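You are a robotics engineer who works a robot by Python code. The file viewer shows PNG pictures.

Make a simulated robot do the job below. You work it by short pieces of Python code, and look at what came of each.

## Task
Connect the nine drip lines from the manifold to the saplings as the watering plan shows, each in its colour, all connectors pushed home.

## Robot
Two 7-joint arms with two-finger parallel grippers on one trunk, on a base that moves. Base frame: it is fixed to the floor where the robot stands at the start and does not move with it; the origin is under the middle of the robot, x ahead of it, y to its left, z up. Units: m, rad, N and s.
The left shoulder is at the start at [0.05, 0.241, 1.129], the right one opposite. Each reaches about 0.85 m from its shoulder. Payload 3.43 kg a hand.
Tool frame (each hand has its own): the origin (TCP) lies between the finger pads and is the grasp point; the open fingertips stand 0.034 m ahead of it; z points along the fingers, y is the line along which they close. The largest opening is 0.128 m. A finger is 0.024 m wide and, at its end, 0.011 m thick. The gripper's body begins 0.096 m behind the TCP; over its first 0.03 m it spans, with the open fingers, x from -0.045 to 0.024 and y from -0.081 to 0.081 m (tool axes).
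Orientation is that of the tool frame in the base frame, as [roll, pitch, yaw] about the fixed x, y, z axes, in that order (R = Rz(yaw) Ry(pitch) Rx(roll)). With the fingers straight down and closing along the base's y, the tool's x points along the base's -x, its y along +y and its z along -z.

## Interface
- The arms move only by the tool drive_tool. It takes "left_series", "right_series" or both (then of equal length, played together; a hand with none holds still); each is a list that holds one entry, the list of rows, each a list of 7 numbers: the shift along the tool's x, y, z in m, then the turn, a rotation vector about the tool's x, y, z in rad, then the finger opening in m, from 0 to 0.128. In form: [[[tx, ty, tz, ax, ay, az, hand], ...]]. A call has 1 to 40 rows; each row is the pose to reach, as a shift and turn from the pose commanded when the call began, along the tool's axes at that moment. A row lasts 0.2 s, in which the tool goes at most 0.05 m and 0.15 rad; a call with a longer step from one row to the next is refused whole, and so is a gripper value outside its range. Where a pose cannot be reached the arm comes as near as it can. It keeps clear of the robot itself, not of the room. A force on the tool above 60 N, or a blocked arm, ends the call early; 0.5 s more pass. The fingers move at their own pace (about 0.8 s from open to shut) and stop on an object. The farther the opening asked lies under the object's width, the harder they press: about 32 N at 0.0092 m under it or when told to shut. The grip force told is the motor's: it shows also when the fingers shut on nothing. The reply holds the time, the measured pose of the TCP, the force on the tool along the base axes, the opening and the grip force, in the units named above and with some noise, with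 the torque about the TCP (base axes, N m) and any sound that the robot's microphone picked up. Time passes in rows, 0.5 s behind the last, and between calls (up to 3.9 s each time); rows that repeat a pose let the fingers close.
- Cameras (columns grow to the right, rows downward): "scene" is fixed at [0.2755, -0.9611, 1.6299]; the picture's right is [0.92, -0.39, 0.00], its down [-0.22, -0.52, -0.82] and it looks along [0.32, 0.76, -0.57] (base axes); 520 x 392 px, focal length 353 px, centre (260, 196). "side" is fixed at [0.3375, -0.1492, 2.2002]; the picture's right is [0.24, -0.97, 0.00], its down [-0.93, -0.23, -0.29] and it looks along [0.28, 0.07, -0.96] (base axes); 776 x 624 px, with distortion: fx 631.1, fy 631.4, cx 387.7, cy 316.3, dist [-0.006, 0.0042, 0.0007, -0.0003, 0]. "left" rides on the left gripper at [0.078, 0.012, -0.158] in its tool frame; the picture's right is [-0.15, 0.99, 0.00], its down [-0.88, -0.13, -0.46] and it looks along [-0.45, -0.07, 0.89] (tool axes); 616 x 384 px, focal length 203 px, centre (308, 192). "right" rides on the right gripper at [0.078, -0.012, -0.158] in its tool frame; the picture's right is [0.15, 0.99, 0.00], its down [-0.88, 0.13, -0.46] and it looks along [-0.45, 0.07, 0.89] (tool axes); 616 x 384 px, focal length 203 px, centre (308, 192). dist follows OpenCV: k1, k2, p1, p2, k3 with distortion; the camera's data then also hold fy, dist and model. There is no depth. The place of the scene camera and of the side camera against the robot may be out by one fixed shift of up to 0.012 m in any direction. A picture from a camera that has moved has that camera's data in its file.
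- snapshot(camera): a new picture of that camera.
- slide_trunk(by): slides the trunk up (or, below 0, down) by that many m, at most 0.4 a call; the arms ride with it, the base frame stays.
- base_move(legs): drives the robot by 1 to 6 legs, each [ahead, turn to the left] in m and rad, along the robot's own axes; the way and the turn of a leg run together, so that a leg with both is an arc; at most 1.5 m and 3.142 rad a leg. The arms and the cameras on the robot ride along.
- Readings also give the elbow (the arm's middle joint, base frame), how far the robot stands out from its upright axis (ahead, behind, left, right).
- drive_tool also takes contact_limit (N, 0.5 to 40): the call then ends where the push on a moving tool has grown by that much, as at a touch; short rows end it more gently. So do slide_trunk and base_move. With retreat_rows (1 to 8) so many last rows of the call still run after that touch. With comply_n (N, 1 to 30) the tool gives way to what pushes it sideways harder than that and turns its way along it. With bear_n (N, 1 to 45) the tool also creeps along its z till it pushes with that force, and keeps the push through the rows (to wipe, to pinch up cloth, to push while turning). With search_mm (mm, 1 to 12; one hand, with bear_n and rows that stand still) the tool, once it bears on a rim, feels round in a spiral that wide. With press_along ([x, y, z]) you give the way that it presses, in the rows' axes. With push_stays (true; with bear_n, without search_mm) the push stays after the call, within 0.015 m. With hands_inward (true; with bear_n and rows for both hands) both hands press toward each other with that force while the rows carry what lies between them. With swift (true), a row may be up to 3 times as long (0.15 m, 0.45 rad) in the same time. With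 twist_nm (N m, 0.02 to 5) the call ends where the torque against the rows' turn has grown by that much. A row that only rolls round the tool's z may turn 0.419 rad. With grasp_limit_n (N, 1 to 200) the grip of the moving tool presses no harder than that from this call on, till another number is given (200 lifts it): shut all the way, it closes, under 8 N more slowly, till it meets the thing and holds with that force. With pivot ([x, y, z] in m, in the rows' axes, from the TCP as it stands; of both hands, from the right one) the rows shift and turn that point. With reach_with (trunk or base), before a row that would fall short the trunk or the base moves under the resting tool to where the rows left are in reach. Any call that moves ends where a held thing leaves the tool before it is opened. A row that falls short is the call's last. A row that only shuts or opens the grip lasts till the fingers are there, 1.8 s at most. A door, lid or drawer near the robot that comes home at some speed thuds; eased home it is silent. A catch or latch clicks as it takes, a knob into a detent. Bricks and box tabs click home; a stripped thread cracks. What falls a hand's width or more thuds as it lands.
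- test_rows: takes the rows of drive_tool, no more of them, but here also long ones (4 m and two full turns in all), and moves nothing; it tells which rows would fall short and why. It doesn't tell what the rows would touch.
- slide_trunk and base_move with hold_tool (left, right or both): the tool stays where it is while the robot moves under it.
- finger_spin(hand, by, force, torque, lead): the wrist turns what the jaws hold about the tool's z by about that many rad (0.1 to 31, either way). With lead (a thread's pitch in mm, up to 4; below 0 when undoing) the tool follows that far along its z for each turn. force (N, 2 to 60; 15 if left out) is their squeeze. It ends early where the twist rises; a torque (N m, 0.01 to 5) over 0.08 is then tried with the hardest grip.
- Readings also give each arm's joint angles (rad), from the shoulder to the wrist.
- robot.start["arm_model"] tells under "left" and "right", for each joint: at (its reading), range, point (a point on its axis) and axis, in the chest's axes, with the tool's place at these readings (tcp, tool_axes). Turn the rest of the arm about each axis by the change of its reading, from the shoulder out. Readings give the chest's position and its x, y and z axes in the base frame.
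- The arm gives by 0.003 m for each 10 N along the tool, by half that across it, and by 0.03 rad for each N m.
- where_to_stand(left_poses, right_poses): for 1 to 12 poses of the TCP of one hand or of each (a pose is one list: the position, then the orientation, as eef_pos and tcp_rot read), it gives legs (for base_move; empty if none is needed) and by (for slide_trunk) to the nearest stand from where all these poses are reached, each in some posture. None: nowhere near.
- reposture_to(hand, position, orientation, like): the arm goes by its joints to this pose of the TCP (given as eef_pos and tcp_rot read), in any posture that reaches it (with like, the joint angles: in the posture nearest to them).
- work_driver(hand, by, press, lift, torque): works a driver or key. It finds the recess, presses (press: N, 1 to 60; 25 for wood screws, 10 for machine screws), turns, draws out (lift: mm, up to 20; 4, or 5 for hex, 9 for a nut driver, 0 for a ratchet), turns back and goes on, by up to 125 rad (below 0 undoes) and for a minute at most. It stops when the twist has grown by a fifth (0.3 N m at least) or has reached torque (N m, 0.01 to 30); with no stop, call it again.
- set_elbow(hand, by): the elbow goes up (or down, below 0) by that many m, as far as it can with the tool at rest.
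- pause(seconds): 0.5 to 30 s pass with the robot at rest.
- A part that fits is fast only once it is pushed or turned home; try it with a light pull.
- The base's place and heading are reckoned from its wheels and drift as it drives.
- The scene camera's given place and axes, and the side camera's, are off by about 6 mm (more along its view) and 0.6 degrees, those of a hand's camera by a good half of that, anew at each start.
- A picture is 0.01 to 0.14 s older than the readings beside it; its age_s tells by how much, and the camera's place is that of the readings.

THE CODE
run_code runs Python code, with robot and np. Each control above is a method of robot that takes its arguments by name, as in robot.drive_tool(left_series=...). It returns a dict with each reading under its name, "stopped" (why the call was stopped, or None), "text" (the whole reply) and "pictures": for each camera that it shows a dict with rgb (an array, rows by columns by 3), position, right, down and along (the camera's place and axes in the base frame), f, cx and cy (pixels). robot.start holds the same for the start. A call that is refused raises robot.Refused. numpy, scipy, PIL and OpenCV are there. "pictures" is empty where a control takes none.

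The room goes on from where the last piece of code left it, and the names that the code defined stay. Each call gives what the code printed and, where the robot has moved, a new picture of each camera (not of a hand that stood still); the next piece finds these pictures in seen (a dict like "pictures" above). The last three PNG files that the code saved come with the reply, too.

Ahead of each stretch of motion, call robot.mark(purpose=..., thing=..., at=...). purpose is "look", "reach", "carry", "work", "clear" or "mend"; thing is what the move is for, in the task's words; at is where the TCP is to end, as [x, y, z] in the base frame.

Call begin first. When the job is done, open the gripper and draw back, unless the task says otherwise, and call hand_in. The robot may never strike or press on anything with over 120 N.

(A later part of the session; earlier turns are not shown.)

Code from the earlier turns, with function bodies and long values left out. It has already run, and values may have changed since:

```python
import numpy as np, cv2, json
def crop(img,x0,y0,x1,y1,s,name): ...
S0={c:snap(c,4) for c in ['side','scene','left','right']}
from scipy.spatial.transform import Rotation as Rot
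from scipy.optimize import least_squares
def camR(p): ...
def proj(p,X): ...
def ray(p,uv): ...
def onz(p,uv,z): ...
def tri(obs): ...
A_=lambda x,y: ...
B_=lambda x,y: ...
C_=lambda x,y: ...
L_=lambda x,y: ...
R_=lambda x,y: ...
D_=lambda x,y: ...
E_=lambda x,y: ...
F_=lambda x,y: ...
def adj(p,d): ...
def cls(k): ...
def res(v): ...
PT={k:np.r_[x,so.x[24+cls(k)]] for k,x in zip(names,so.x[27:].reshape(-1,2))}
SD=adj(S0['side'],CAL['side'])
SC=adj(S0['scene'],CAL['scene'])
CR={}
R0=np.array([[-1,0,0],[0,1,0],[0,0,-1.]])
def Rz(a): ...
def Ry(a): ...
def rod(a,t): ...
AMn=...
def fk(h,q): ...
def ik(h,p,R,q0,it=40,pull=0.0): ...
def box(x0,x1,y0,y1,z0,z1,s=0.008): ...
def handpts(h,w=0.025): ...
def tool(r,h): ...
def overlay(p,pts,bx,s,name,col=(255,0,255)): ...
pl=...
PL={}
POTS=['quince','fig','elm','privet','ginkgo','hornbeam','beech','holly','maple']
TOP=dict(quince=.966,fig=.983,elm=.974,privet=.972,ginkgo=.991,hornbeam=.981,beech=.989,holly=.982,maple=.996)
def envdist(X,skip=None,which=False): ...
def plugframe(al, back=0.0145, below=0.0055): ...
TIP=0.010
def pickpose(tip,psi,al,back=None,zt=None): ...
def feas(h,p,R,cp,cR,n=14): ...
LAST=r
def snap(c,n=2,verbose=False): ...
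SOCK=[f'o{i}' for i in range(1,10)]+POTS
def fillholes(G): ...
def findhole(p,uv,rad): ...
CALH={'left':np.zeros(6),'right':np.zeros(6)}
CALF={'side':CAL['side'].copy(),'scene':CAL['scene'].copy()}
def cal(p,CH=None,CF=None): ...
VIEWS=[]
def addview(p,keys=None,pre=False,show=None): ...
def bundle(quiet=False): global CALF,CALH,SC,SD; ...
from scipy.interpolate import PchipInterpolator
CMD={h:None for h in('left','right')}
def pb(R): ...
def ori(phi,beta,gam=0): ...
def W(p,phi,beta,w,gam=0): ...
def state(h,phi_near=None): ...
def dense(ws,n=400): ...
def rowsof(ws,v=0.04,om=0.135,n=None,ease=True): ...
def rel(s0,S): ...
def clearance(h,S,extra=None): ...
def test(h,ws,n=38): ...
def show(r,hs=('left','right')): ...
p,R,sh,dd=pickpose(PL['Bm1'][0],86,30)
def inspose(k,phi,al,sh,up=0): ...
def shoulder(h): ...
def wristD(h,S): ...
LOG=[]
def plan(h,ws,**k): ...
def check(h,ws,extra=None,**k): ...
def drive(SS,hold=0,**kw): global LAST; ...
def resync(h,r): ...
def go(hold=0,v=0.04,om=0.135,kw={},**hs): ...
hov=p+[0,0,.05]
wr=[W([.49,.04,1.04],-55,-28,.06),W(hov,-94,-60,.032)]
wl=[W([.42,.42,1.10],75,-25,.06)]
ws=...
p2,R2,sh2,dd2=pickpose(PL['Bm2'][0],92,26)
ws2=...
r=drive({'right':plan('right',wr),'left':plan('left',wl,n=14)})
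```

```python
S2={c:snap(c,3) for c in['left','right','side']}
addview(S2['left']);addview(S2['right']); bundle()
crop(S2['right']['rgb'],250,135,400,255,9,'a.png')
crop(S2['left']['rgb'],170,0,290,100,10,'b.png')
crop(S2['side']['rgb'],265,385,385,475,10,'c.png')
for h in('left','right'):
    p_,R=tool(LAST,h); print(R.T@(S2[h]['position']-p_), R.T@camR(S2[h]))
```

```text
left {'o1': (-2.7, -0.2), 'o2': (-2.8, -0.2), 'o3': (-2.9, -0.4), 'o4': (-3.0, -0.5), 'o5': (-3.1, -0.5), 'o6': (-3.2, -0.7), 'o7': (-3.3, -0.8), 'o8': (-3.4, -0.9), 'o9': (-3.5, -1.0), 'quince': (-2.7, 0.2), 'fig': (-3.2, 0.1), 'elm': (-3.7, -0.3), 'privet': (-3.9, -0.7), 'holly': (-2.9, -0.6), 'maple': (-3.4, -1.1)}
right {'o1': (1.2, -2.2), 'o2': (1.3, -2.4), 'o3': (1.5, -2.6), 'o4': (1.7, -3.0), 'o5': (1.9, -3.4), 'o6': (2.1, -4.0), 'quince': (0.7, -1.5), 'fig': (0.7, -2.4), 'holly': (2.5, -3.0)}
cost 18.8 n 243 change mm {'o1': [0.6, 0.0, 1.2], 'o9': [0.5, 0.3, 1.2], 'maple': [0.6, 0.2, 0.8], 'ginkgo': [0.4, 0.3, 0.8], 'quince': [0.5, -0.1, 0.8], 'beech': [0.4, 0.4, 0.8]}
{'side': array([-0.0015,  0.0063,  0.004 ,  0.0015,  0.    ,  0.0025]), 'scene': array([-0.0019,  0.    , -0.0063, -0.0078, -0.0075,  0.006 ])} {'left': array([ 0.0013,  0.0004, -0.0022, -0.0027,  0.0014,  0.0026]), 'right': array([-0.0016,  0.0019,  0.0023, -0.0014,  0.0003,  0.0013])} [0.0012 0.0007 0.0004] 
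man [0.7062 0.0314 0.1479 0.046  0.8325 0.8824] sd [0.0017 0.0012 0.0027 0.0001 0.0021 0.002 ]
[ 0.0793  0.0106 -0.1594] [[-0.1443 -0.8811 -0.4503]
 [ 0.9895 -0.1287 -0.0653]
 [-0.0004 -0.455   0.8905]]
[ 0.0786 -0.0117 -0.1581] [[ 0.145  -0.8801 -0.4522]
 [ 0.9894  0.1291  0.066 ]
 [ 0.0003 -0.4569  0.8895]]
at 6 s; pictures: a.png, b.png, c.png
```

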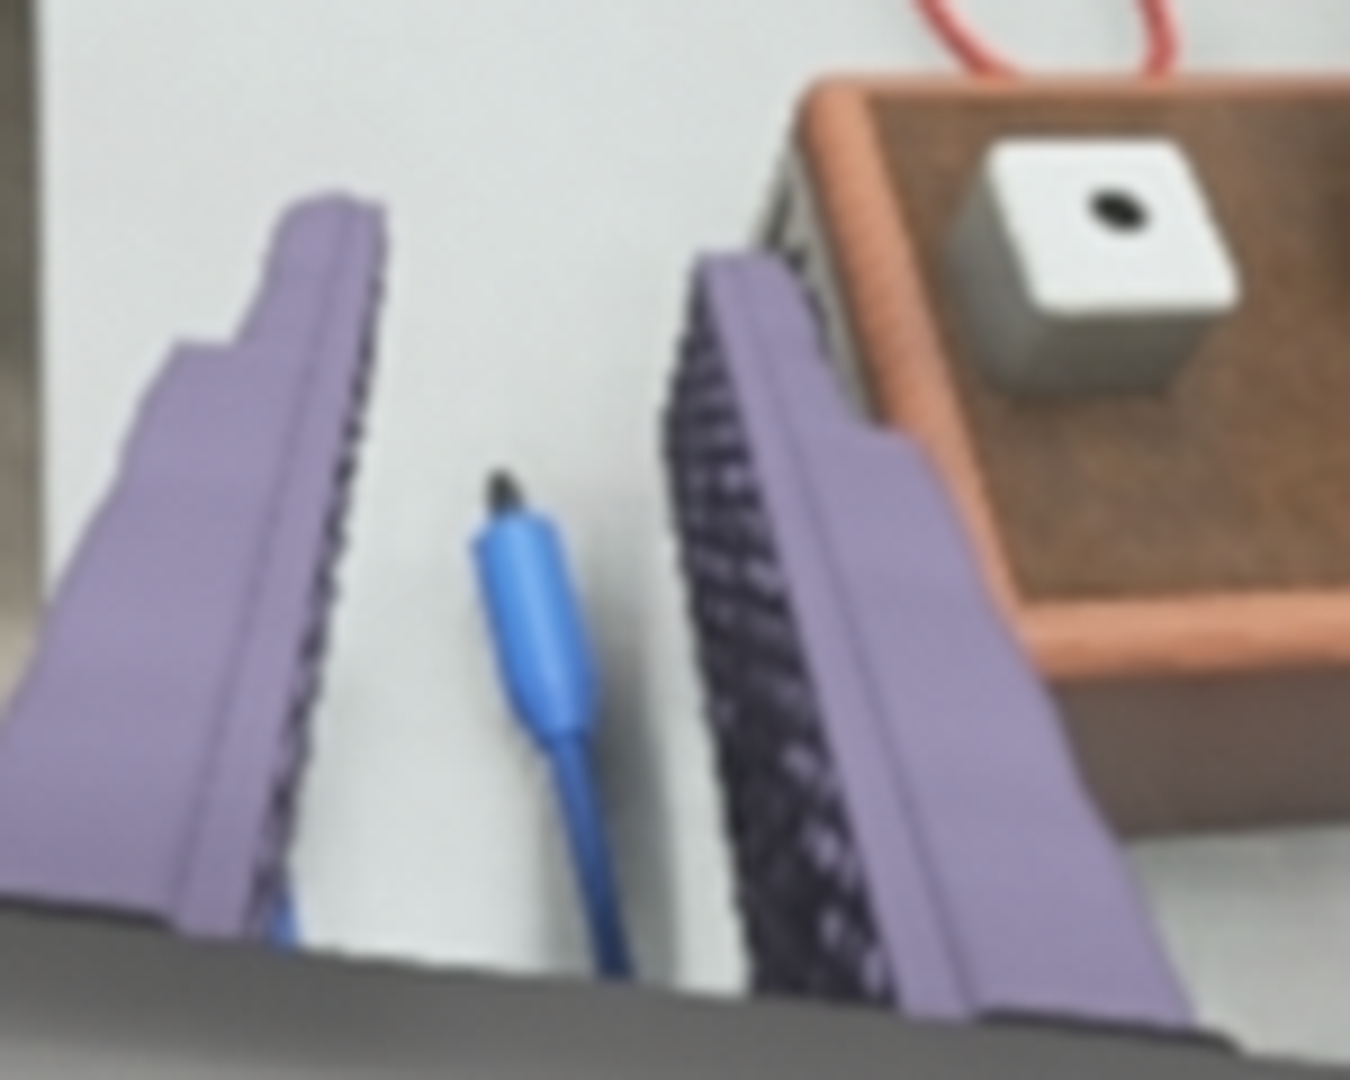

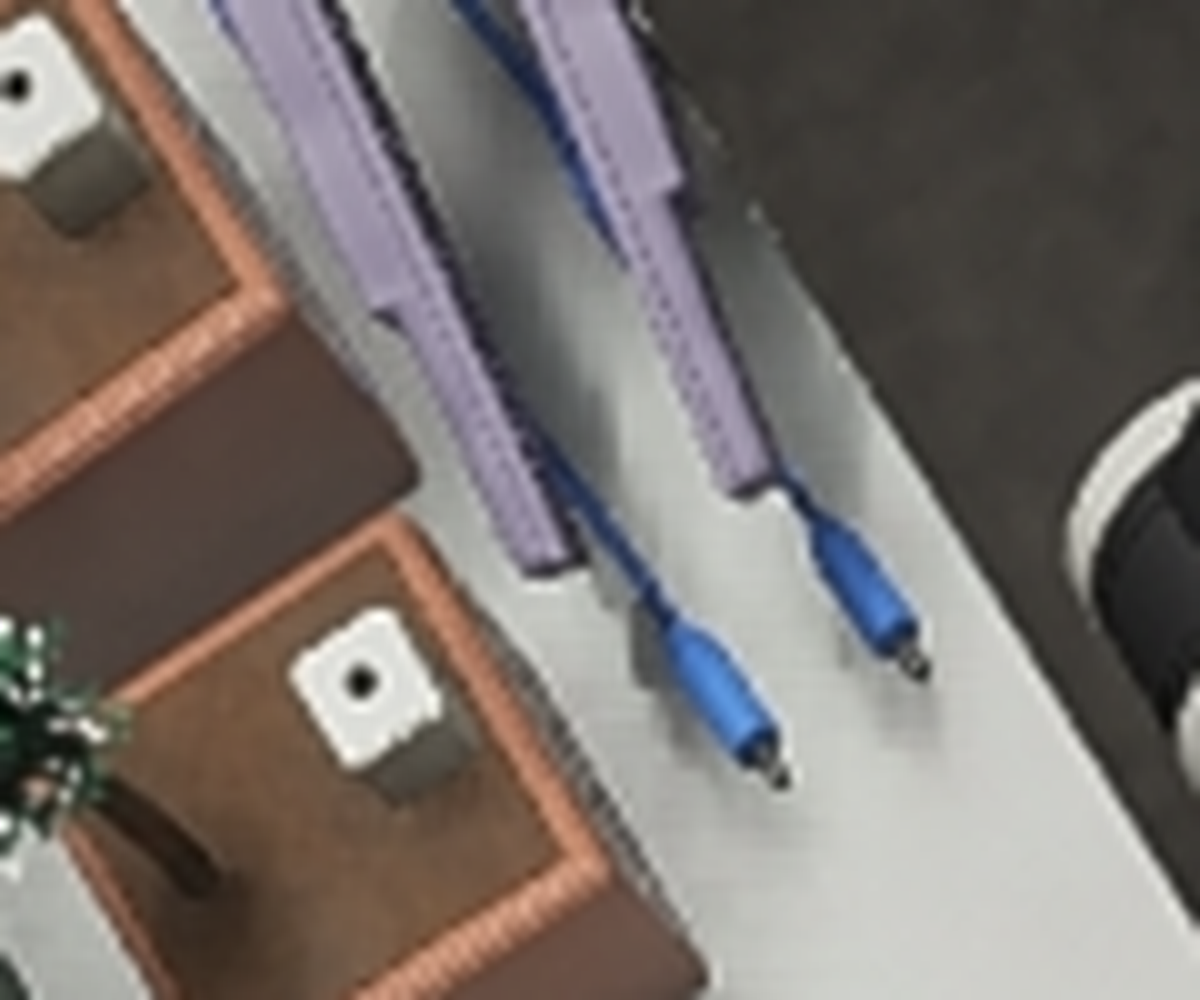

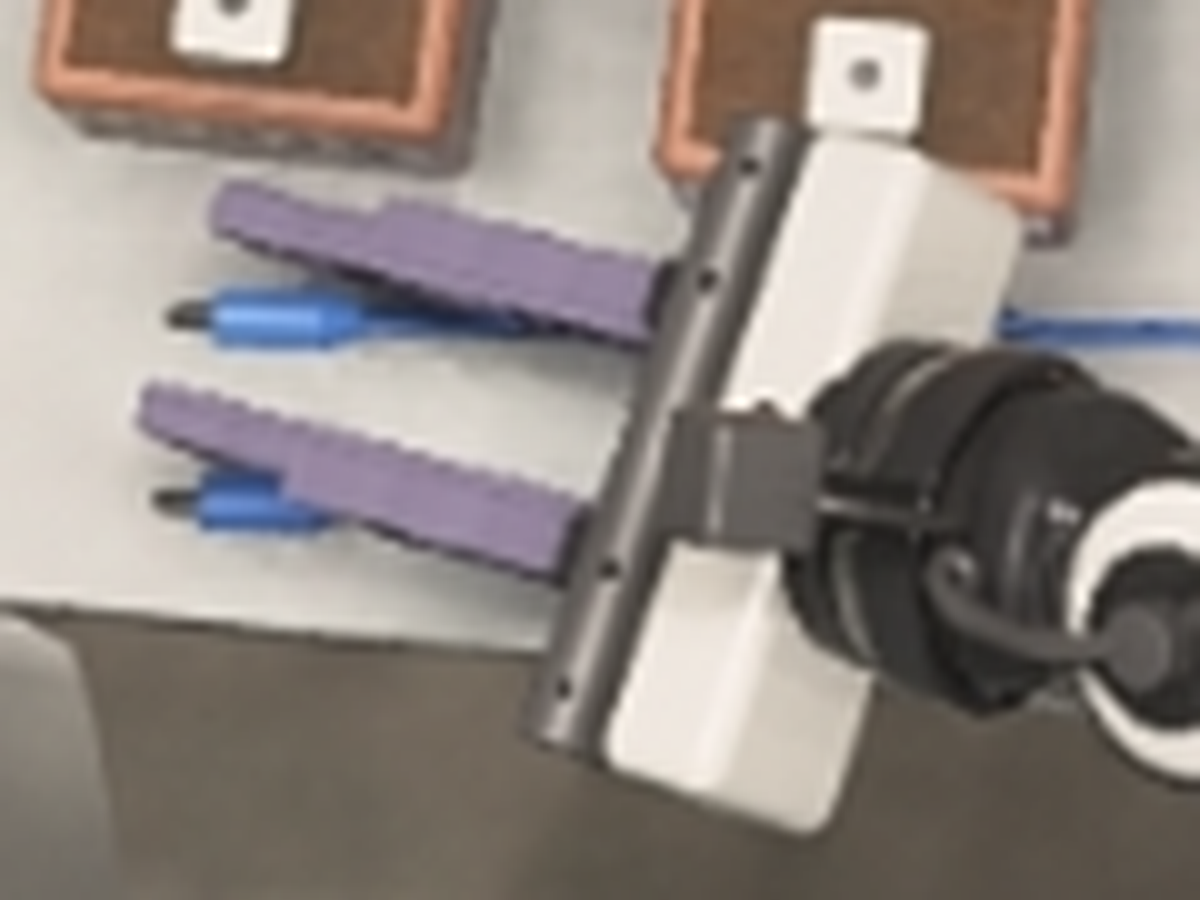

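```python
def resect(p,o=None,sp=.002,sr=.006,keys=None,verbose=True):
    q=cal(p)
    if o is None:
        o={}
        for k in keys or SOCK:
            z=(PT[k]-q['position'])@q['along']
            if z<0.08: continue
            u=findhole(p,proj(q,PT[k])[0],0.003*p['f']/z)
            if u is not None: o[k]=u
    if not o: return q,np.zeros(6),o
    X=np.array([PT[k] for k in o]); U=np.array(list(o.values()))
    so=least_squares(lambda d:np.r_[((proj(adj(q,d),X)-U)/.3).ravel(),d[:3]/sp,d[3:]/sr],np.zeros(6),loss='soft_l1',x_scale=.001)
    if verbose: print(p['cam'],'before',{k:tuple(np.round(e,1).tolist()) for k,e in zip(o,U-proj(q,X))},'\n d',so.x,'rms after',np.abs(proj(adj(q,so.x),X)-U).mean().round(2))
    return adj(q,so.x),so.x,o
for V in VIEWS[2:4]+VIEWS[6:]: resect(V['p'],V['o'])
qr,_,_=resect(S2['right'],verbose=False); ql,_,_=resect(S2['left'],verbose=False)
a=lambda x,y:np.array((250+x/9,135+y/9)); b=lambda x,y:np.array((170+x/10,y/10)); c=lambda x,y:np.array((265+x/10,385+y/10))
p_,R=tool(LAST,'right')
for nm,ua,ub,uc in [('tip',a(500,470),b(785,785),c(166,317)),('rear',a(566,742),b(674,622),c(368,318)),('fingA top inner',a(385,205),b(778,474),c(152,382)),('fingB top inner',a(698,256),b(570,560),c(212,230))]:
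    X,e=tri([(qr,ua),(ql,ub),(SD,uc)]); print(nm,X,e,'tool',R.T@(X-p_))
    X,e=tri([(qr,ua),(ql,ub)]); print('   ',X,e,'tool',R.T@(X-p_))
```

```text
left before {'o1': (0.5, -0.1), 'o2': (0.4, -0.1), 'o3': (0.5, -0.1), 'o4': (0.4, -0.1), 'o5': (0.6, -0.1), 'o6': (0.6, -0.1), 'o7': (0.6, -0.2), 'quince': (0.3, -0.0), 'elm': (0.5, -0.1), 'hornbeam': (0.9, -0.1), 'beech': (0.9, -0.2), 'holly': (0.6, 0.0), 'maple': (0.6, -0.1)} 
 d [-0.0005 -0.0008  0.0005 -0.001  -0.0006 -0.0002] rms after 0.04
right before {'o3': (-0.1, 0.3), 'o4': (-0.2, 0.3), 'o5': (-0.1, 0.3), 'o6': (-0.2, 0.3), 'o7': (-0.1, 0.3), 'o8': (-0.2, 0.3), 'o9': (-0.2, 0.2), 'fig': (-0.2, 0.4), 'elm': (-0.1, 0.2), 'privet': (-0.1, 0.3), 'ginkgo': (-0.2, 0.3), 'beech': (-0.3, 0.3), 'holly': (-0.0, 0.2), 'maple': (-0.1, 0.3)} 
 d [-0.     -0.     -0.0006  0.0004  0.0012  0.0001] rms after 0.04
left before {'o1': (-1.2, 0.2), 'o2': (-1.3, 0.2), 'o3': (-1.3, 0.1), 'o4': (-1.4, 0.1), 'o5': (-1.4, 0.1), 'o6': (-1.4, 0.0), 'o7': (-1.5, -0.1), 'o8': (-1.4, -0.0), 'o9': (-1.5, -0.0), 'quince': (-1.3, 0.3), 'fig': (-1.5, 0.3), 'elm': (-1.7, 0.2), 'privet': (-1.8, -0.0), 'holly': (-1.3, -0.0), 'maple': (-1.6, -0.2)} 
 d [-0.0015  0.0005 -0.0009  0.      0.0009 -0.0009] rms after 0.03
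right before {'o1': (0.2, -0.5), 'o2': (0.2, -0.7), 'o3': (0.3, -0.8), 'o4': (0.3, -0.9), 'o5': (0.3, -1.1), 'o6': (0.2, -1.5), 'quince': (0.1, -0.4), 'fig': (0.0, -0.6), 'holly': (0.8, -0.8)} 
 d [-0.0011 -0.0008 -0.0003 -0.0002 -0.0006 -0.0011] rms after 0.02
tip [0.4656 0.1321 0.8097] [array([-0., -0.]), array([ 0.1, -0. ]), array([ 0.1, -0.1])] tool [-0.0388 -0.0002  0.0782]
    [0.4657 0.1321 0.8097] [array([ 0.1, -0. ]), array([ 0.1, -0. ])] tool [-0.0389 -0.      0.0782]
rear [0.4748 0.0887 0.8117] [array([0.4, 0.1]), array([-0.1,  0. ]), array([-0.2,  0.3])] tool [-0.0583  0.0121  0.0402]
    [0.4745 0.0888 0.8117] [array([ 0.1, -0. ]), array([ 0., -0.])] tool [-0.0582  0.0117  0.0403]
fingA top inner [0.4418 0.1182 0.8779] [array([-3.9,  0.3]), array([-3.4,  1.3]), array([-0.7,  1.5])] tool [ 0.0126 -0.023   0.0308]
    [0.4401 0.1187 0.8778] [array([-5.6, -0.2]), array([-2.5,  1.2])] tool [ 0.0127 -0.0247  0.0312]
fingB top inner [0.4792 0.1153 0.8774] [array([-0.3,  0.5]), array([ 0. , -0.2]), array([-0.2, -0.3])] tool [0.0121 0.0145 0.0307]
    [0.4794 0.1158 0.8776] [array([-0.1,  0. ]), array([-0.,  0.])] tool [0.0124 0.0147 0.0311]
at 6 s; pictures: none, as the robot has not moved
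```

```python
print('maple rim corner',tri([(ql,b(268,298)),(SD,c(664,158))]), 'holly rim corner',tri([(ql,b(592,862)),(qr,a(822,92))]),tri([(ql,b(385,525)),(qr,a(1030,640))]))
ZT=0.8047
GC=0.0175   # grasp centre behind the shoulder
def pickpose(tip,psi,al,hpsi=None,below=0.0057,back=None,zax=None):
    hpsi=psi if hpsi is None else hpsi
    if back is None: back=0.024*np.sin(np.radians(al))+0.003
    sh,dd=plugframe(al,back,below); R=ori(hpsi+180,-(90-al))
    g=np.array(tip,float)-(TIP+GC)*np.array([np.cos(np.radians(psi)),np.sin(np.radians(psi)),0]); g[2]=ZT+.006 if zax is None else zax
    return g-R@(sh-dd*GC),R,sh,dd
for hp in(86,89,92,95):
    p,R,sh,dd=pickpose([0.4656,0.1321,0],102,30,hp); print(hp,p,clearance('right',[W(p,hp-180,-60,.028)]))
```

```text
maple rim corner (array([0.5187, 0.0284, 0.8619]), [array([ 0.1, -0.1]), array([ 0. , -0.1])]) holly rim corner (array([0.5023, 0.1608, 0.8605]), [array([ 0.2, -0.1]), array([ 0.4, -0. ])]) (array([0.5161, 0.0799, 0.8614]), [array([-0.5,  0. ]), array([-1.1, -0. ])])
86 [0.4699 0.0843 0.8324] (-0.0064, 'p_maple', 0)
89 [0.471  0.0843 0.8324] (-0.0064, 'p_maple', 0)
92 [0.472  0.0843 0.8324] (-0.0064, 'p_maple', 0)
95 [0.4731 0.0843 0.8324] (-0.0064, 'p_maple', 0)
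at 6 s; pictures: none, as the robot has not moved
```

```python
for k in CR: CR[k]=CR[k]+[.0028,.002,.0015]
def envdist(X,skip=None,which=False):
    best={}
    for k in POTS:
        c=CR[k]; s=PT[k]; u=(c-s)[:2]; u=u/np.linalg.norm(u); v=np.array([-u[1],u[0]])
        r=np.linalg.norm(X[:,:2]-c[:2],axis=1)
        if r.min()>.2: continue
        zc=np.clip(X[:,2],TOP[k]-.052,TOP[k]-.022)
        best['c_'+k]=(np.hypot(r,X[:,2]-zc)-.026).min()
        best['t_'+k]=(np.hypot(r,X[:,2]-np.clip(X[:,2],.85,.94))-.005).min()
        for nm,m,hu,hv,zt in(('p_',s[:2]+u*.024,.047,.043,.864),('s_',s[:2],.013,.013,s[2])):
            q=np.c_[abs((X[:,:2]-m)@u)-hu,abs((X[:,:2]-m)@v)-hv,X[:,2]-zt]
            best[nm+k]=(np.linalg.norm(np.maximum(q,0),axis=1)+np.minimum(q.max(1),0)).min()
    best['wall']=((np.array([.8154,.7002])-X[:,:2])@np.array([.9883,.1528])).min()
    best['bottle']=(np.hypot(np.linalg.norm(X[:,:2]-[.949,-.532],axis=1),np.maximum(X[:,2]-1.05,0))-.05).min()
    k=min(best,key=best.get); return (best[k],k) if which else best[k]
AL=38
p,R,sh,dd=pickpose([0.4656,0.1321,0],102,AL,83); print(p,clearance('right',[W(p,-97,-52,.028)]))
ws=[W(p+[0,0,.025],-97,-52,.029),W(p+[0,0,.004],-97,-52,.028)]
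check('right',ws)
r=go(right=ws,v=.02)
def down(h,dist,step=.001,lim=3,dirn=(0,0,-1)):
    s=state(h); n=int(np.ceil(dist/step)); S=np.array([s+np.r_[np.array(dirn)*dist*(i+1)/n,0,0,0,0] for i in range(n)])
    r=drive({h:S},contact_limit=lim); show(r,[h]); return r
r=down('right',.007)
def lowcorner(h,r=None):
    p_,R_=tool(r or LAST,h); return p_+R_@[-.012,0,.034]
print(lowcorner('right'))
q=snap('right'); crop(q['rgb'],250,125,400,245,9,'a.png')
```

```text
[0.4689 0.0857 0.8354] (0.005, 's_maple', 0)
right rows 4 wristD (np.float64(0.253), np.float64(0.272)) clear (0.0053, 'p_holly', 2)
   every row is in reach
t 7.2 stopped None
right [0.4687 0.0865 0.8406] [-96.9 -52.    0. ] F [0.4, -0.3, -0.2] w 0.0277 0.1 q [1.845, 0.422, -2.484, 2.354, -0.333, -0.52, -1.227] el [0.5465, -0.2937, 1.1949]
{"right joints allow a turn about the tool's z of": [6.283, -1.92]}
chest [0.1657, 0.0131, 1.1285]
t 9.1 stopped None
right [0.4685 0.0859 0.8341] [-97. -52.   0.] F [-0.2, 0.5, -0.2] w 0.0277 0.0 q [1.798, 0.454, -2.457, 2.342, -0.297, -0.51, -1.307] el [0.5455, -0.3033, 1.1736]
{"right joints allow a turn about the tool's z of": [6.283, -1.92]}
chest [0.1649, 0.0127, 1.1277]
[0.4709 0.1051 0.8037]
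at 9 s; pictures: scene, right, side, a.png
```

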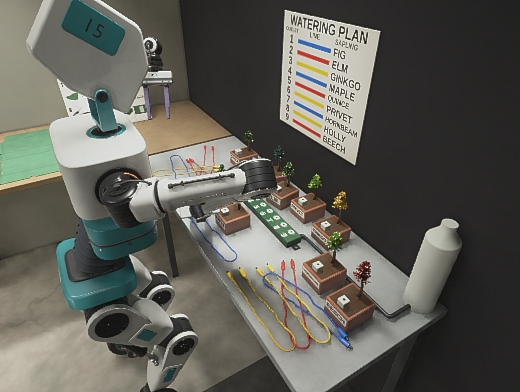

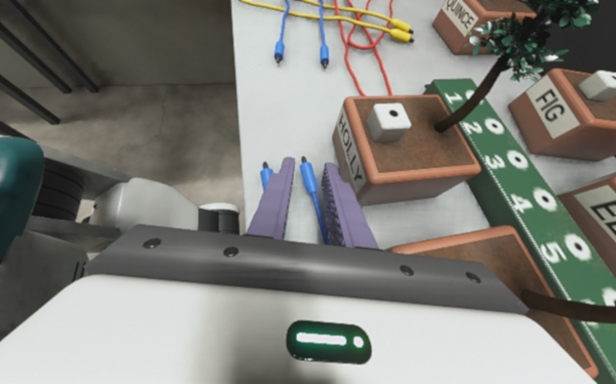

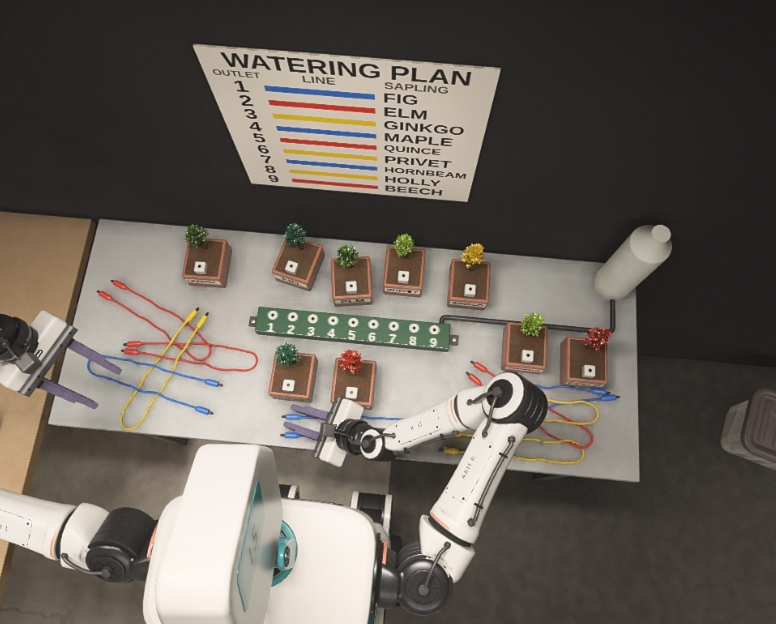

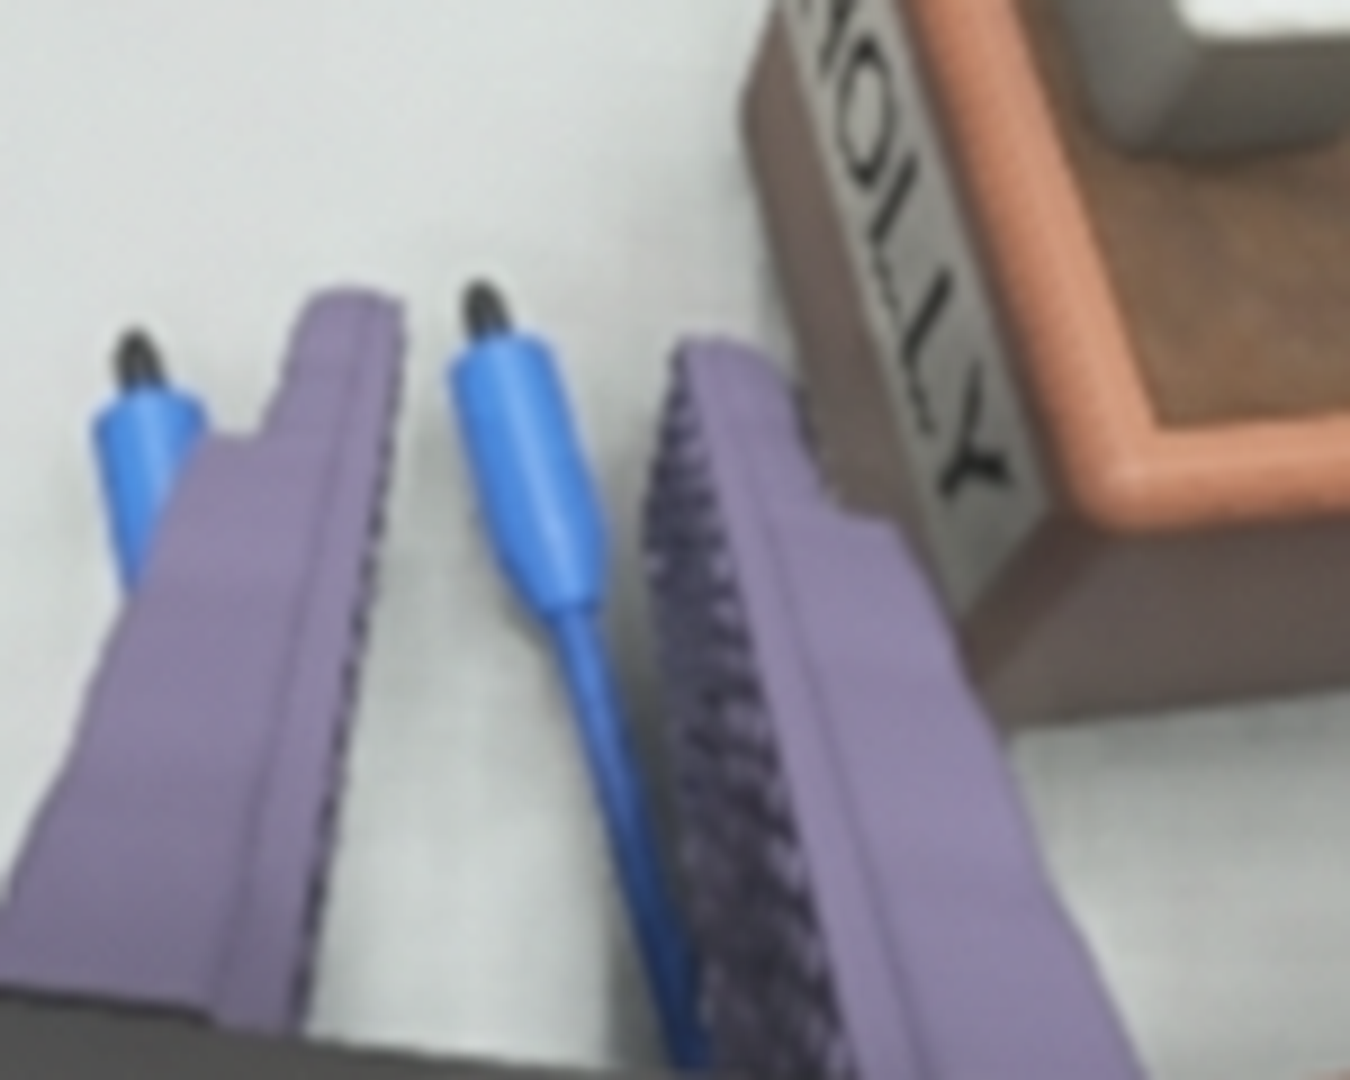

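```python
addview(q)
r=down('right',.004); print(lowcorner('right'))
```

```text
right {'o2': (2.5, -1.6), 'o3': (2.8, -1.6), 'o4': (3.1, -1.6), 'o5': (3.5, -1.6), 'holly': (3.4, -2.1)}
t 10.6 stopped stopped in row 4 (right hand): the force on the tool changed by as much as was asked; the commanded pose now lies on the row's line, as far along as the tool got
right [0.4693 0.0878 0.8291] [-97. -52.   0.] F [0.0, 0.8, 0.8] w 0.0277 0.0 q [1.789, 0.456, -2.457, 2.335, -0.302, -0.508, -1.309] el [0.5484, -0.3028, 1.174]
{"right joints allow a turn about the tool's z of": [6.283, -1.92], 'stopped in row 4 (right hand)': "the force on the tool changed by as much as was asked; the commanded pose now lies on the row's line, as far along as the tool got"}
chest [0.1649, 0.0127, 1.1276]
[0.4717 0.107  0.7987]
at 11 s; pictures: scene, side
```

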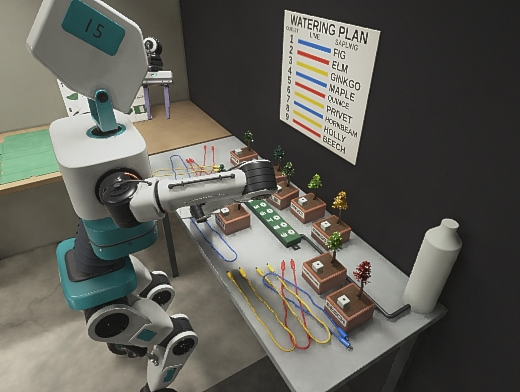

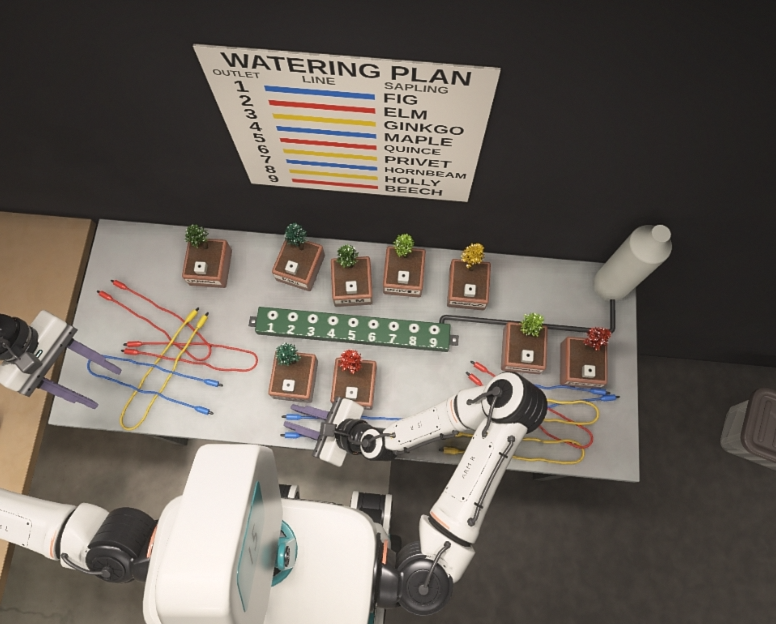

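```python
q=snap('right'); addview(q); crop(q['rgb'],250,125,400,245,9,'a.png')
def bundle(quiet=False):
    global CALH,CALF,SD,SC
    hv=[i for i,v in enumerate(VIEWS) if v['p']['cam'] in CALH]
    def unpack(v):
        CF={'side':v[0:6],'scene':v[6:12]}; CH={'left':v[12:18],'right':v[18:24]}
        m=v[24:29]; P={f'o{i+1}':np.r_[m[0]+np.sin(m[2])*m[3]*(i-4),m[1]-np.cos(m[2])*m[3]*(i-4),m[4]] for i in range(9)}
        for i,k in enumerate(POTS): P[k]=np.r_[v[30+2*i:32+2*i],v[29]]
        return CF,CH,P,v[48:51],v[51:].reshape(-1,6)
    def res(v):
        CF,CH,P,pre,dv=unpack(v); r=[]
        for i,V in enumerate(VIEWS):
            q=cal(V['p'],CH,CF)
            if i in hv: q=adj(q,dv[hv.index(i)])
            if V['pre']: q=adj(q,np.r_[pre[:2],0,0,0,pre[2]])
            if V['o']: r+=list(((proj(q,[P[k] for k in V['o']])-np.array(list(V['o'].values())))/(0.08 if V['p']['cam']=='side' else 0.12)).ravel())
        for c in CF: r+=list(CF[c][:3]/.008)+list(CF[c][3:]/.008)
        for c in CH: r+=list(CH[c][:3]/.003)+list(CH[c][3:]/.005)
        r+=list(pre/.003)+list((dv/[.0008,.0008,.0008,.0012,.0012,.0012]).ravel())
        return np.array(r)
    v0=np.r_[CALF['side'],CALF['scene'],CALH['left'],CALH['right'],PT['o5'][:2],.148,.046,PT['o5'][2],PT['elm'][2],np.ravel([PT[k][:2] for k in POTS]),np.zeros(3+6*len(hv))]
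    so=least_squares(res,v0,x_scale=.001,max_nfev=6); so=least_squares(res,so.x,loss='soft_l1',f_scale=2,x_scale=.001,max_nfev=8); CALF,CALH,P,pre,dv=unpack(so.x)
    ch={k:np.round((P[k]-PT[k])*1000,1).tolist() for k in('o1','o9','maple','ginkgo','quince','beech')}
    PT.update(P); SD=cal(S0['side']); SC=cal(S0['scene'])
    sd=np.sqrt(np.diag(np.linalg.inv(so.jac.T@so.jac)))
    print('cost',round(so.cost,1),'n',len(so.fun),'change mm',ch)
    if not quiet: print(CALF,CALH,pre,'\nman',so.x[24:30],'sd',sd[24:30],'\nsd mount',sd[12:24],'\n',dv*1000)
bundle()
qr,_,_=resect(S2['right'],verbose=False); ql,_,_=resect(S2['left'],verbose=False)
for nm,ua,ub,uc in [('tip',a(500,470),b(785,785),c(166,317)),('rear',a(566,742),b(674,622),c(368,318))]:
    print(nm,tri([(qr,ua),(ql,ub),(SD,uc)]))
```

```text
right {'o2': (1.1, -0.5), 'o3': (1.3, -0.5), 'o4': (1.5, -0.6), 'o5': (1.8, -0.5), 'holly': (1.9, -1.1)}
cost 31.8 n 275 change mm {'o1': [1.9, 0.9, -0.6], 'o9': [1.7, 1.2, -0.6], 'maple': [1.9, 1.0, -0.5], 'ginkgo': [1.6, 1.3, -0.5], 'quince': [2.0, 0.8, -0.5], 'beech': [1.7, 1.8, -0.5]}
{'side': array([-0.0001,  0.0067,  0.0015,  0.0022, -0.0006,  0.0024]), 'scene': array([-0.0011,  0.0025, -0.0102, -0.0072, -0.0101,  0.0061])} {'left': array([ 0.0013,  0.001 , -0.0011, -0.0038,  0.0017,  0.0026]), 'right': array([-0.0017,  0.0022,  0.0043, -0.0019,  0.0024,  0.0019])} [0.0019 0.001  0.0014] 
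man [0.708  0.0325 0.1476 0.046  0.8319 0.8819] sd [0.0011 0.0008 0.0018 0.0001 0.0016 0.0015] 
sd mount [0.0008 0.001  0.0016 0.0013 0.0011 0.0018 0.0008 0.0008 0.0016 0.0009 0.0011 0.0016] 
 [[ 0.002  -0.5836  0.1894 -0.3292 -0.3479  0.1002]
 [ 0.2882 -0.0405 -0.502  -0.3572  0.0774  0.0708]
 [-0.1434  0.1019  0.1354  0.1077 -0.0477  0.1357]
 [ 0.2772 -0.0343  0.3869 -0.3011 -0.8213  0.0873]
 [-0.4965  0.2753 -0.3184 -0.0551  0.2372 -0.4652]
 [ 0.3671 -0.2902  0.4793  0.1029 -0.5973 -0.4225]
 [-0.6384  0.0295 -0.2627 -0.5353  1.052  -0.4867]
 [ 0.3109  0.4345 -0.0369  1.069  -0.7831  0.0453]]
tip (array([0.4675, 0.1331, 0.809 ]), [array([-0., -0.]), array([ 0.1, -0. ]), array([ 0. , -0.1])])
rear (array([0.4768, 0.0898, 0.811 ]), [array([0.4, 0.2]), array([-0.2,  0. ]), array([-0.2,  0.4])])
at 11 s; pictures: a.png
```

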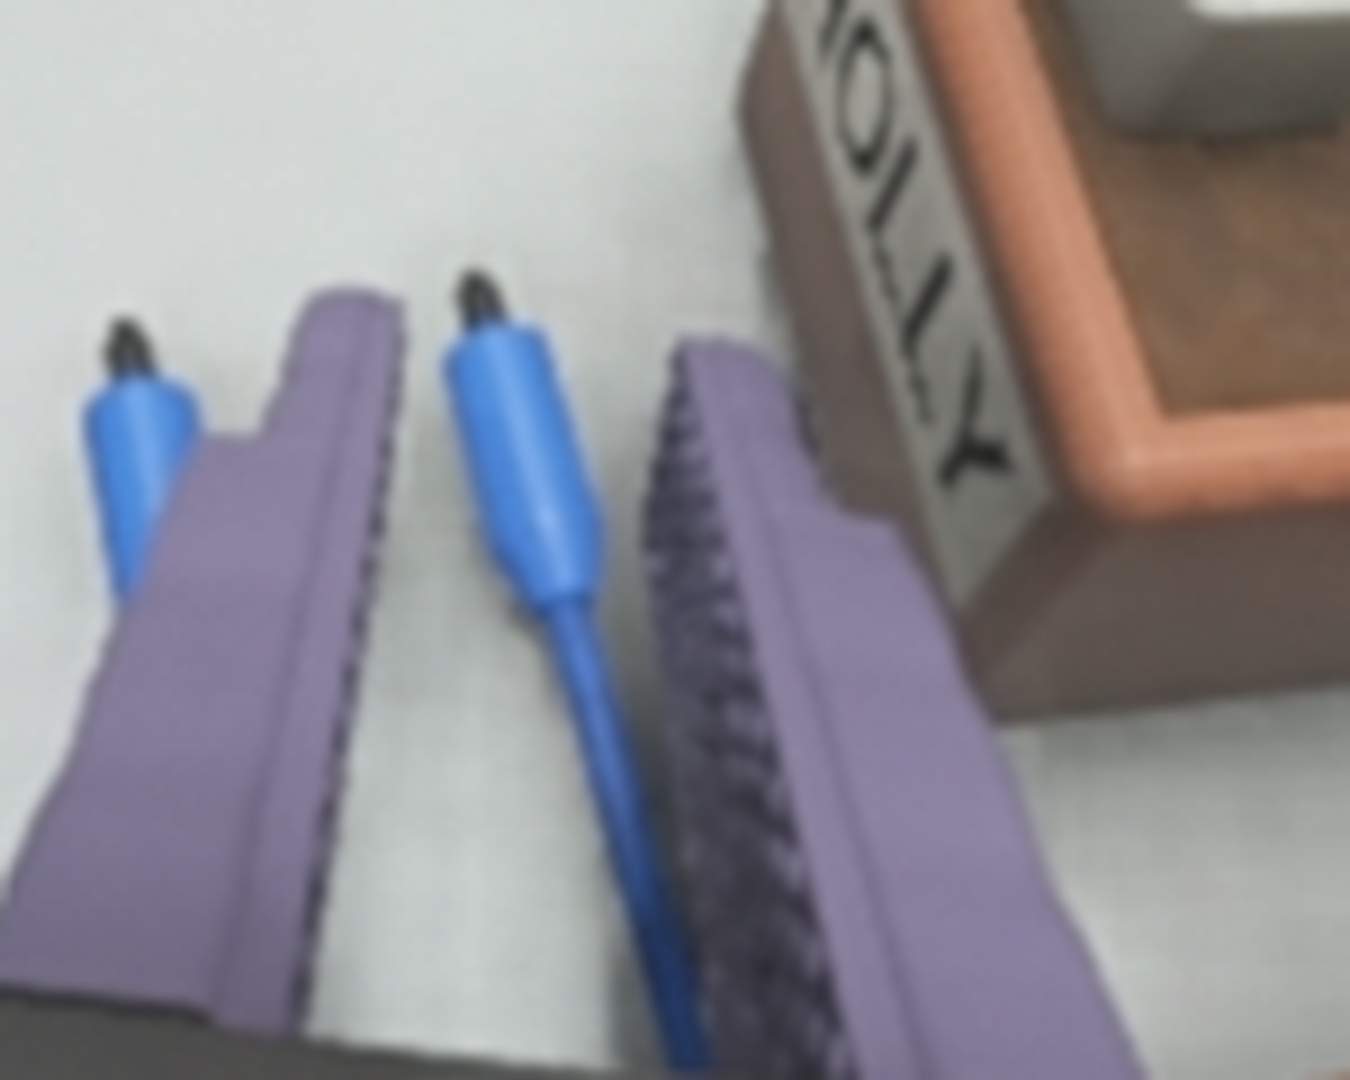

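```python
def grip(h,w,n=1,dz=0):
    s=state(h); s[6]=w; s[2]+=dz; r=drive({h:np.array([s]*n)}); show(r,[h]); return r
r=grip('right',0.0)
q=snap('right'); crop(q['rgb'],265,135,365,215,13,'a.png'); QG=q
```

```text
t 11.4 stopped None
right [0.4683 0.0871 0.8316] [-97. -52.  -0.] F [-0.2, 0.9, 0.0] w 0.0113 32.3 q [1.787, 0.454, -2.457, 2.337, -0.302, -0.511, -1.309] el [0.5484, -0.2999, 1.1737]
{'left_mean force': [0.17, 0.05, -0.15], 'right_mean force': [0.09, 0.28, 0.3], "right joints allow a turn about the tool's z of": [6.283, -1.92]}
chest [0.1648, 0.0127, 1.1277]
at 11 s; pictures: scene, right, side, a.png
```

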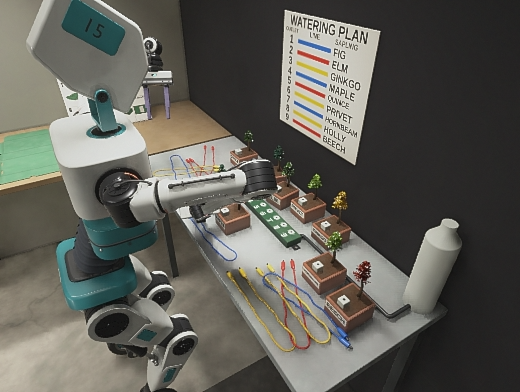

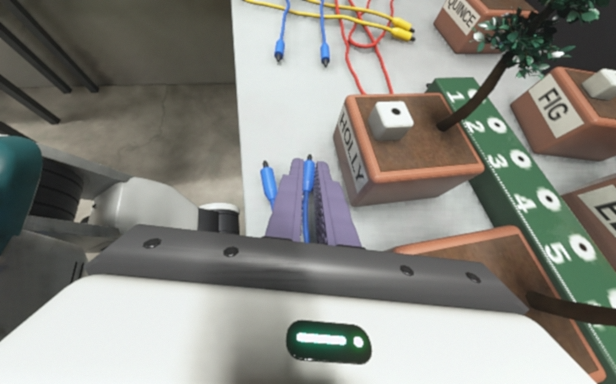

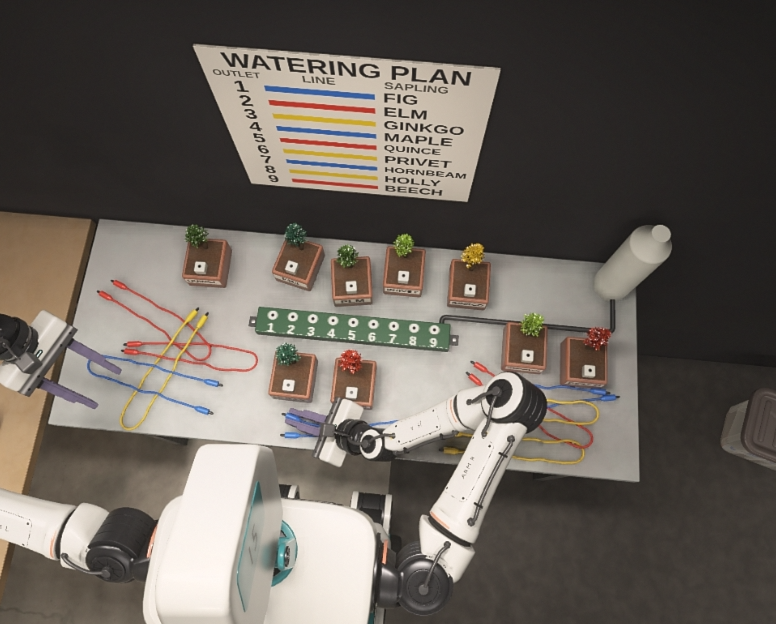

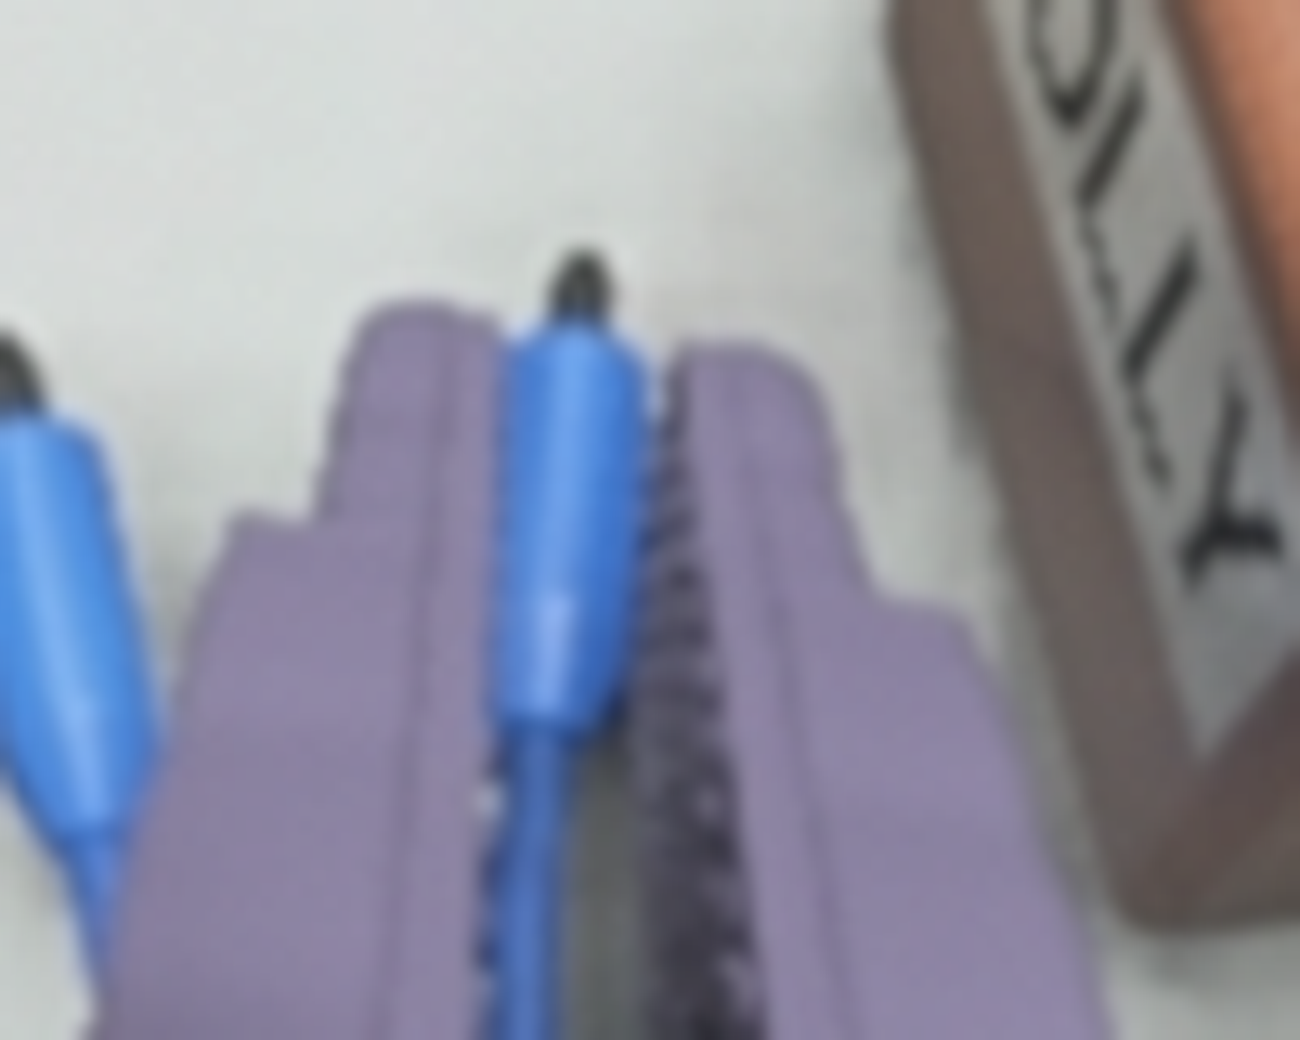

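```python
def mkmount(s):
    a=np.array([-0.4502,-s*0.0665,0.8904]); a/=np.linalg.norm(a); r=np.array([-s*0.1455,0.9893,0]); r-=a*(r@a); r/=np.linalg.norm(r)
    return np.array([.078,s*.0116,-.1585]),np.array([r,np.cross(a,r),a]).T
MOUNT={'left':mkmount(1),'right':mkmount(-1)}
def camtool(q,h,true=True):
    mp,mR=MOUNT[h]
    if true: mp=mp+mR@CALH[h][:3]; mR=mR@Rot.from_rotvec(CALH[h][3:]).as_matrix()
    R=camR(q)@mR.T; return q['position']-R@mp,R
ZAX=0.8095
qq,d,o=resect(QG); pt,Rt=camtool(qq,'right'); print(pt,pb(Rt),camtool(QG,'right',False)[0],CMD['right'])
e=lambda x,y:np.array((265+x/13,135+y/13))
tipw=onz(qq,e(583,245),ZAX-.0005); rearw=onz(qq,e(540,735),ZAX+.001)
print(tipw,rearw,np.linalg.norm(tipw-rearw)); tt=Rt.T@(tipw-pt); rt=Rt.T@(rearw-pt); print(tt,rt,(tt-rt)/np.linalg.norm(tt-rt), 'planned tip',sh+dd*TIP)
print('C1',pt+Rt@[-.012,0,.034])
HELD={'right':dict(tip=tt,al=38.)}
def ins(h,k,phi,up,w=0.,dxy=(0,0)):
    H=HELD[h]; R=ori(phi,H['al'],H.get('gam',0)); return W(PT[k]+[dxy[0],dxy[1],up]-R@H['tip'],phi,H['al'],w,H.get('gam',0))
def plugpts(h):
    H=HELD[h]; a=np.radians(H['al']); return H['tip']-np.outer(np.linspace(0,.045,5),[np.sin(a),0,np.cos(a)])
s=state('right')
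for phi in(-60,-50,-40,-30):
    ws=[W(s[:3]+[0,0,.04],-97,-46,0),W([.478,.065,.955],-80,-5,0),ins('right','maple',phi,.035),ins('right','maple',phi,.012)]
    print(phi,ws[-1],clearance('right',[ins('right','maple',phi,-.01)])); check('right',ws,extra=plugpts('right'))
```

```text
right before {'o2': (0.1, -1.0), 'o3': (0.1, -1.1), 'o4': (0.1, -1.2), 'o5': (0.1, -1.2), 'holly': (0.3, -1.6)} 
 d [-0.0002 -0.0007 -0.0007 -0.0006 -0.0008 -0.0007] rms after 0.01
[0.4693 0.0867 0.8304] (np.float64(-97.03360171744009), np.float64(-51.98702244471124), np.float64(-0.031384865130160165)) [0.4694 0.0876 0.8311] [  0.4693   0.0878   0.8291 -97.0357 -51.9673   0.034    0.    ]
[0.4741 0.1354 0.809 ] [0.469  0.0913 0.8105] 0.044420673674712766
[ 0.0133 -0.0012  0.0517] [-0.0129 -0.0009  0.0158] [ 0.5889 -0.0082  0.8082] planned tip [0.0096 0.     0.0524]
C1 [0.4717 0.106  0.8   ]
-60 [  0.5354   0.0092   0.9428 -60.      38.       0.       0.    ] (0.0047, 's_maple', 0)
right rows 16 wristD (np.float64(0.26), np.float64(0.413)) clear (0.0055, 'c_maple', 14)
   right hand would fall short: row 28 (row 28: the arm would meet the robot's body; short by 0.005 m and 0.052 rad; another posture of the arm reaches the last pose; with reach_with the robot looks for a place from which the rows are in reach)
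-50 [  0.5322   0.0072   0.9428 -50.      38.       0.       0.    ] (0.0047, 's_maple', 0)
right rows 17 wristD (np.float64(0.26), np.float64(0.397)) clear (0.0054, 'c_maple', 15)
   right hand would fall short: row 29 (row 29: the arm would meet the robot's body; short by 0.005 m and 0.052 rad; another posture of the arm reaches the last pose; with reach_with the robot looks for a place from which the rows are in reach)
-40 [  0.5294   0.0048   0.9428 -40.      38.       0.       0.    ] (0.0047, 's_maple', 0)
right rows 17 wristD (np.float64(0.259), np.float64(0.389)) clear (0.0061, 'c_maple', 15)
   every row is in reach
-30 [  0.5271   0.0018   0.9428 -30.      38.       0.       0.    ] (0.0047, 's_maple', 0)
right rows 18 wristD (np.float64(0.259), np.float64(0.384)) clear (0.0079, 'c_maple', 16)
   every row is in reach
at 11 s; pictures: scene, side
```

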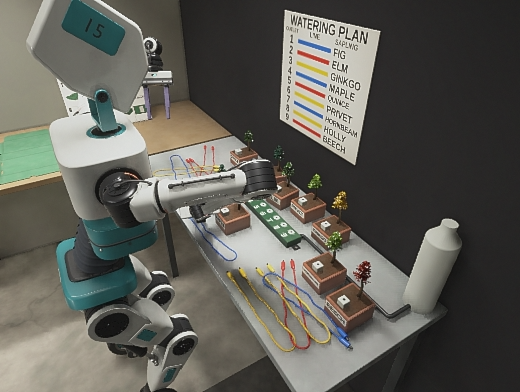

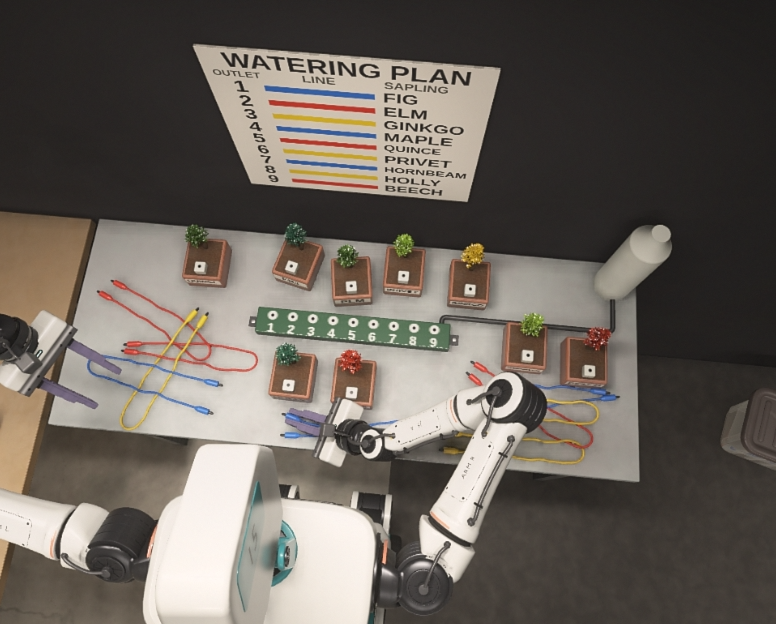

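```python
phi=-33
ws=[W(s[:3]+[0,0,.04],-97,-46,0),W([.482,.06,.955],-75,-5,0),ins('right','maple',phi,.03,dxy=(-.006,.004)),ins('right','maple',phi,.008)]
check('right',ws,extra=plugpts('right'))
robot.mark(purpose='carry',thing='blue drip line to Maple',at=ins('right','maple',phi,-.01)[:3].tolist())
r=go(right=ws)
q=snap('right'); crop(q['rgb'],265,115,365,215,12,'a.png')
```

```text
right rows 18 wristD (np.float64(0.26), np.float64(0.381)) clear (0.008, 's_maple', 17)
   every row is in reach
t 15.7 stopped None
right [0.5251 0.0043 0.9512] [-32.7  37.8  -0.2] F [-0.6, -0.4, 0.0] w 0.011 31.9 q [2.641, -0.29, -2.185, 2.093, -1.129, 1.054, -0.585] el [0.3827, -0.0925, 1.3794]
{'right hand out of reach, approached as far as the arm can': "row 18 (row 18: the arm would meet the robot's body; short by 0.012 m and 0.0 rad)", "right joints allow a turn about the tool's z of": [0.0, -2.443]}
chest [0.1647, 0.0127, 1.1272]
at 16 s; pictures: scene, right, side, a.png
```

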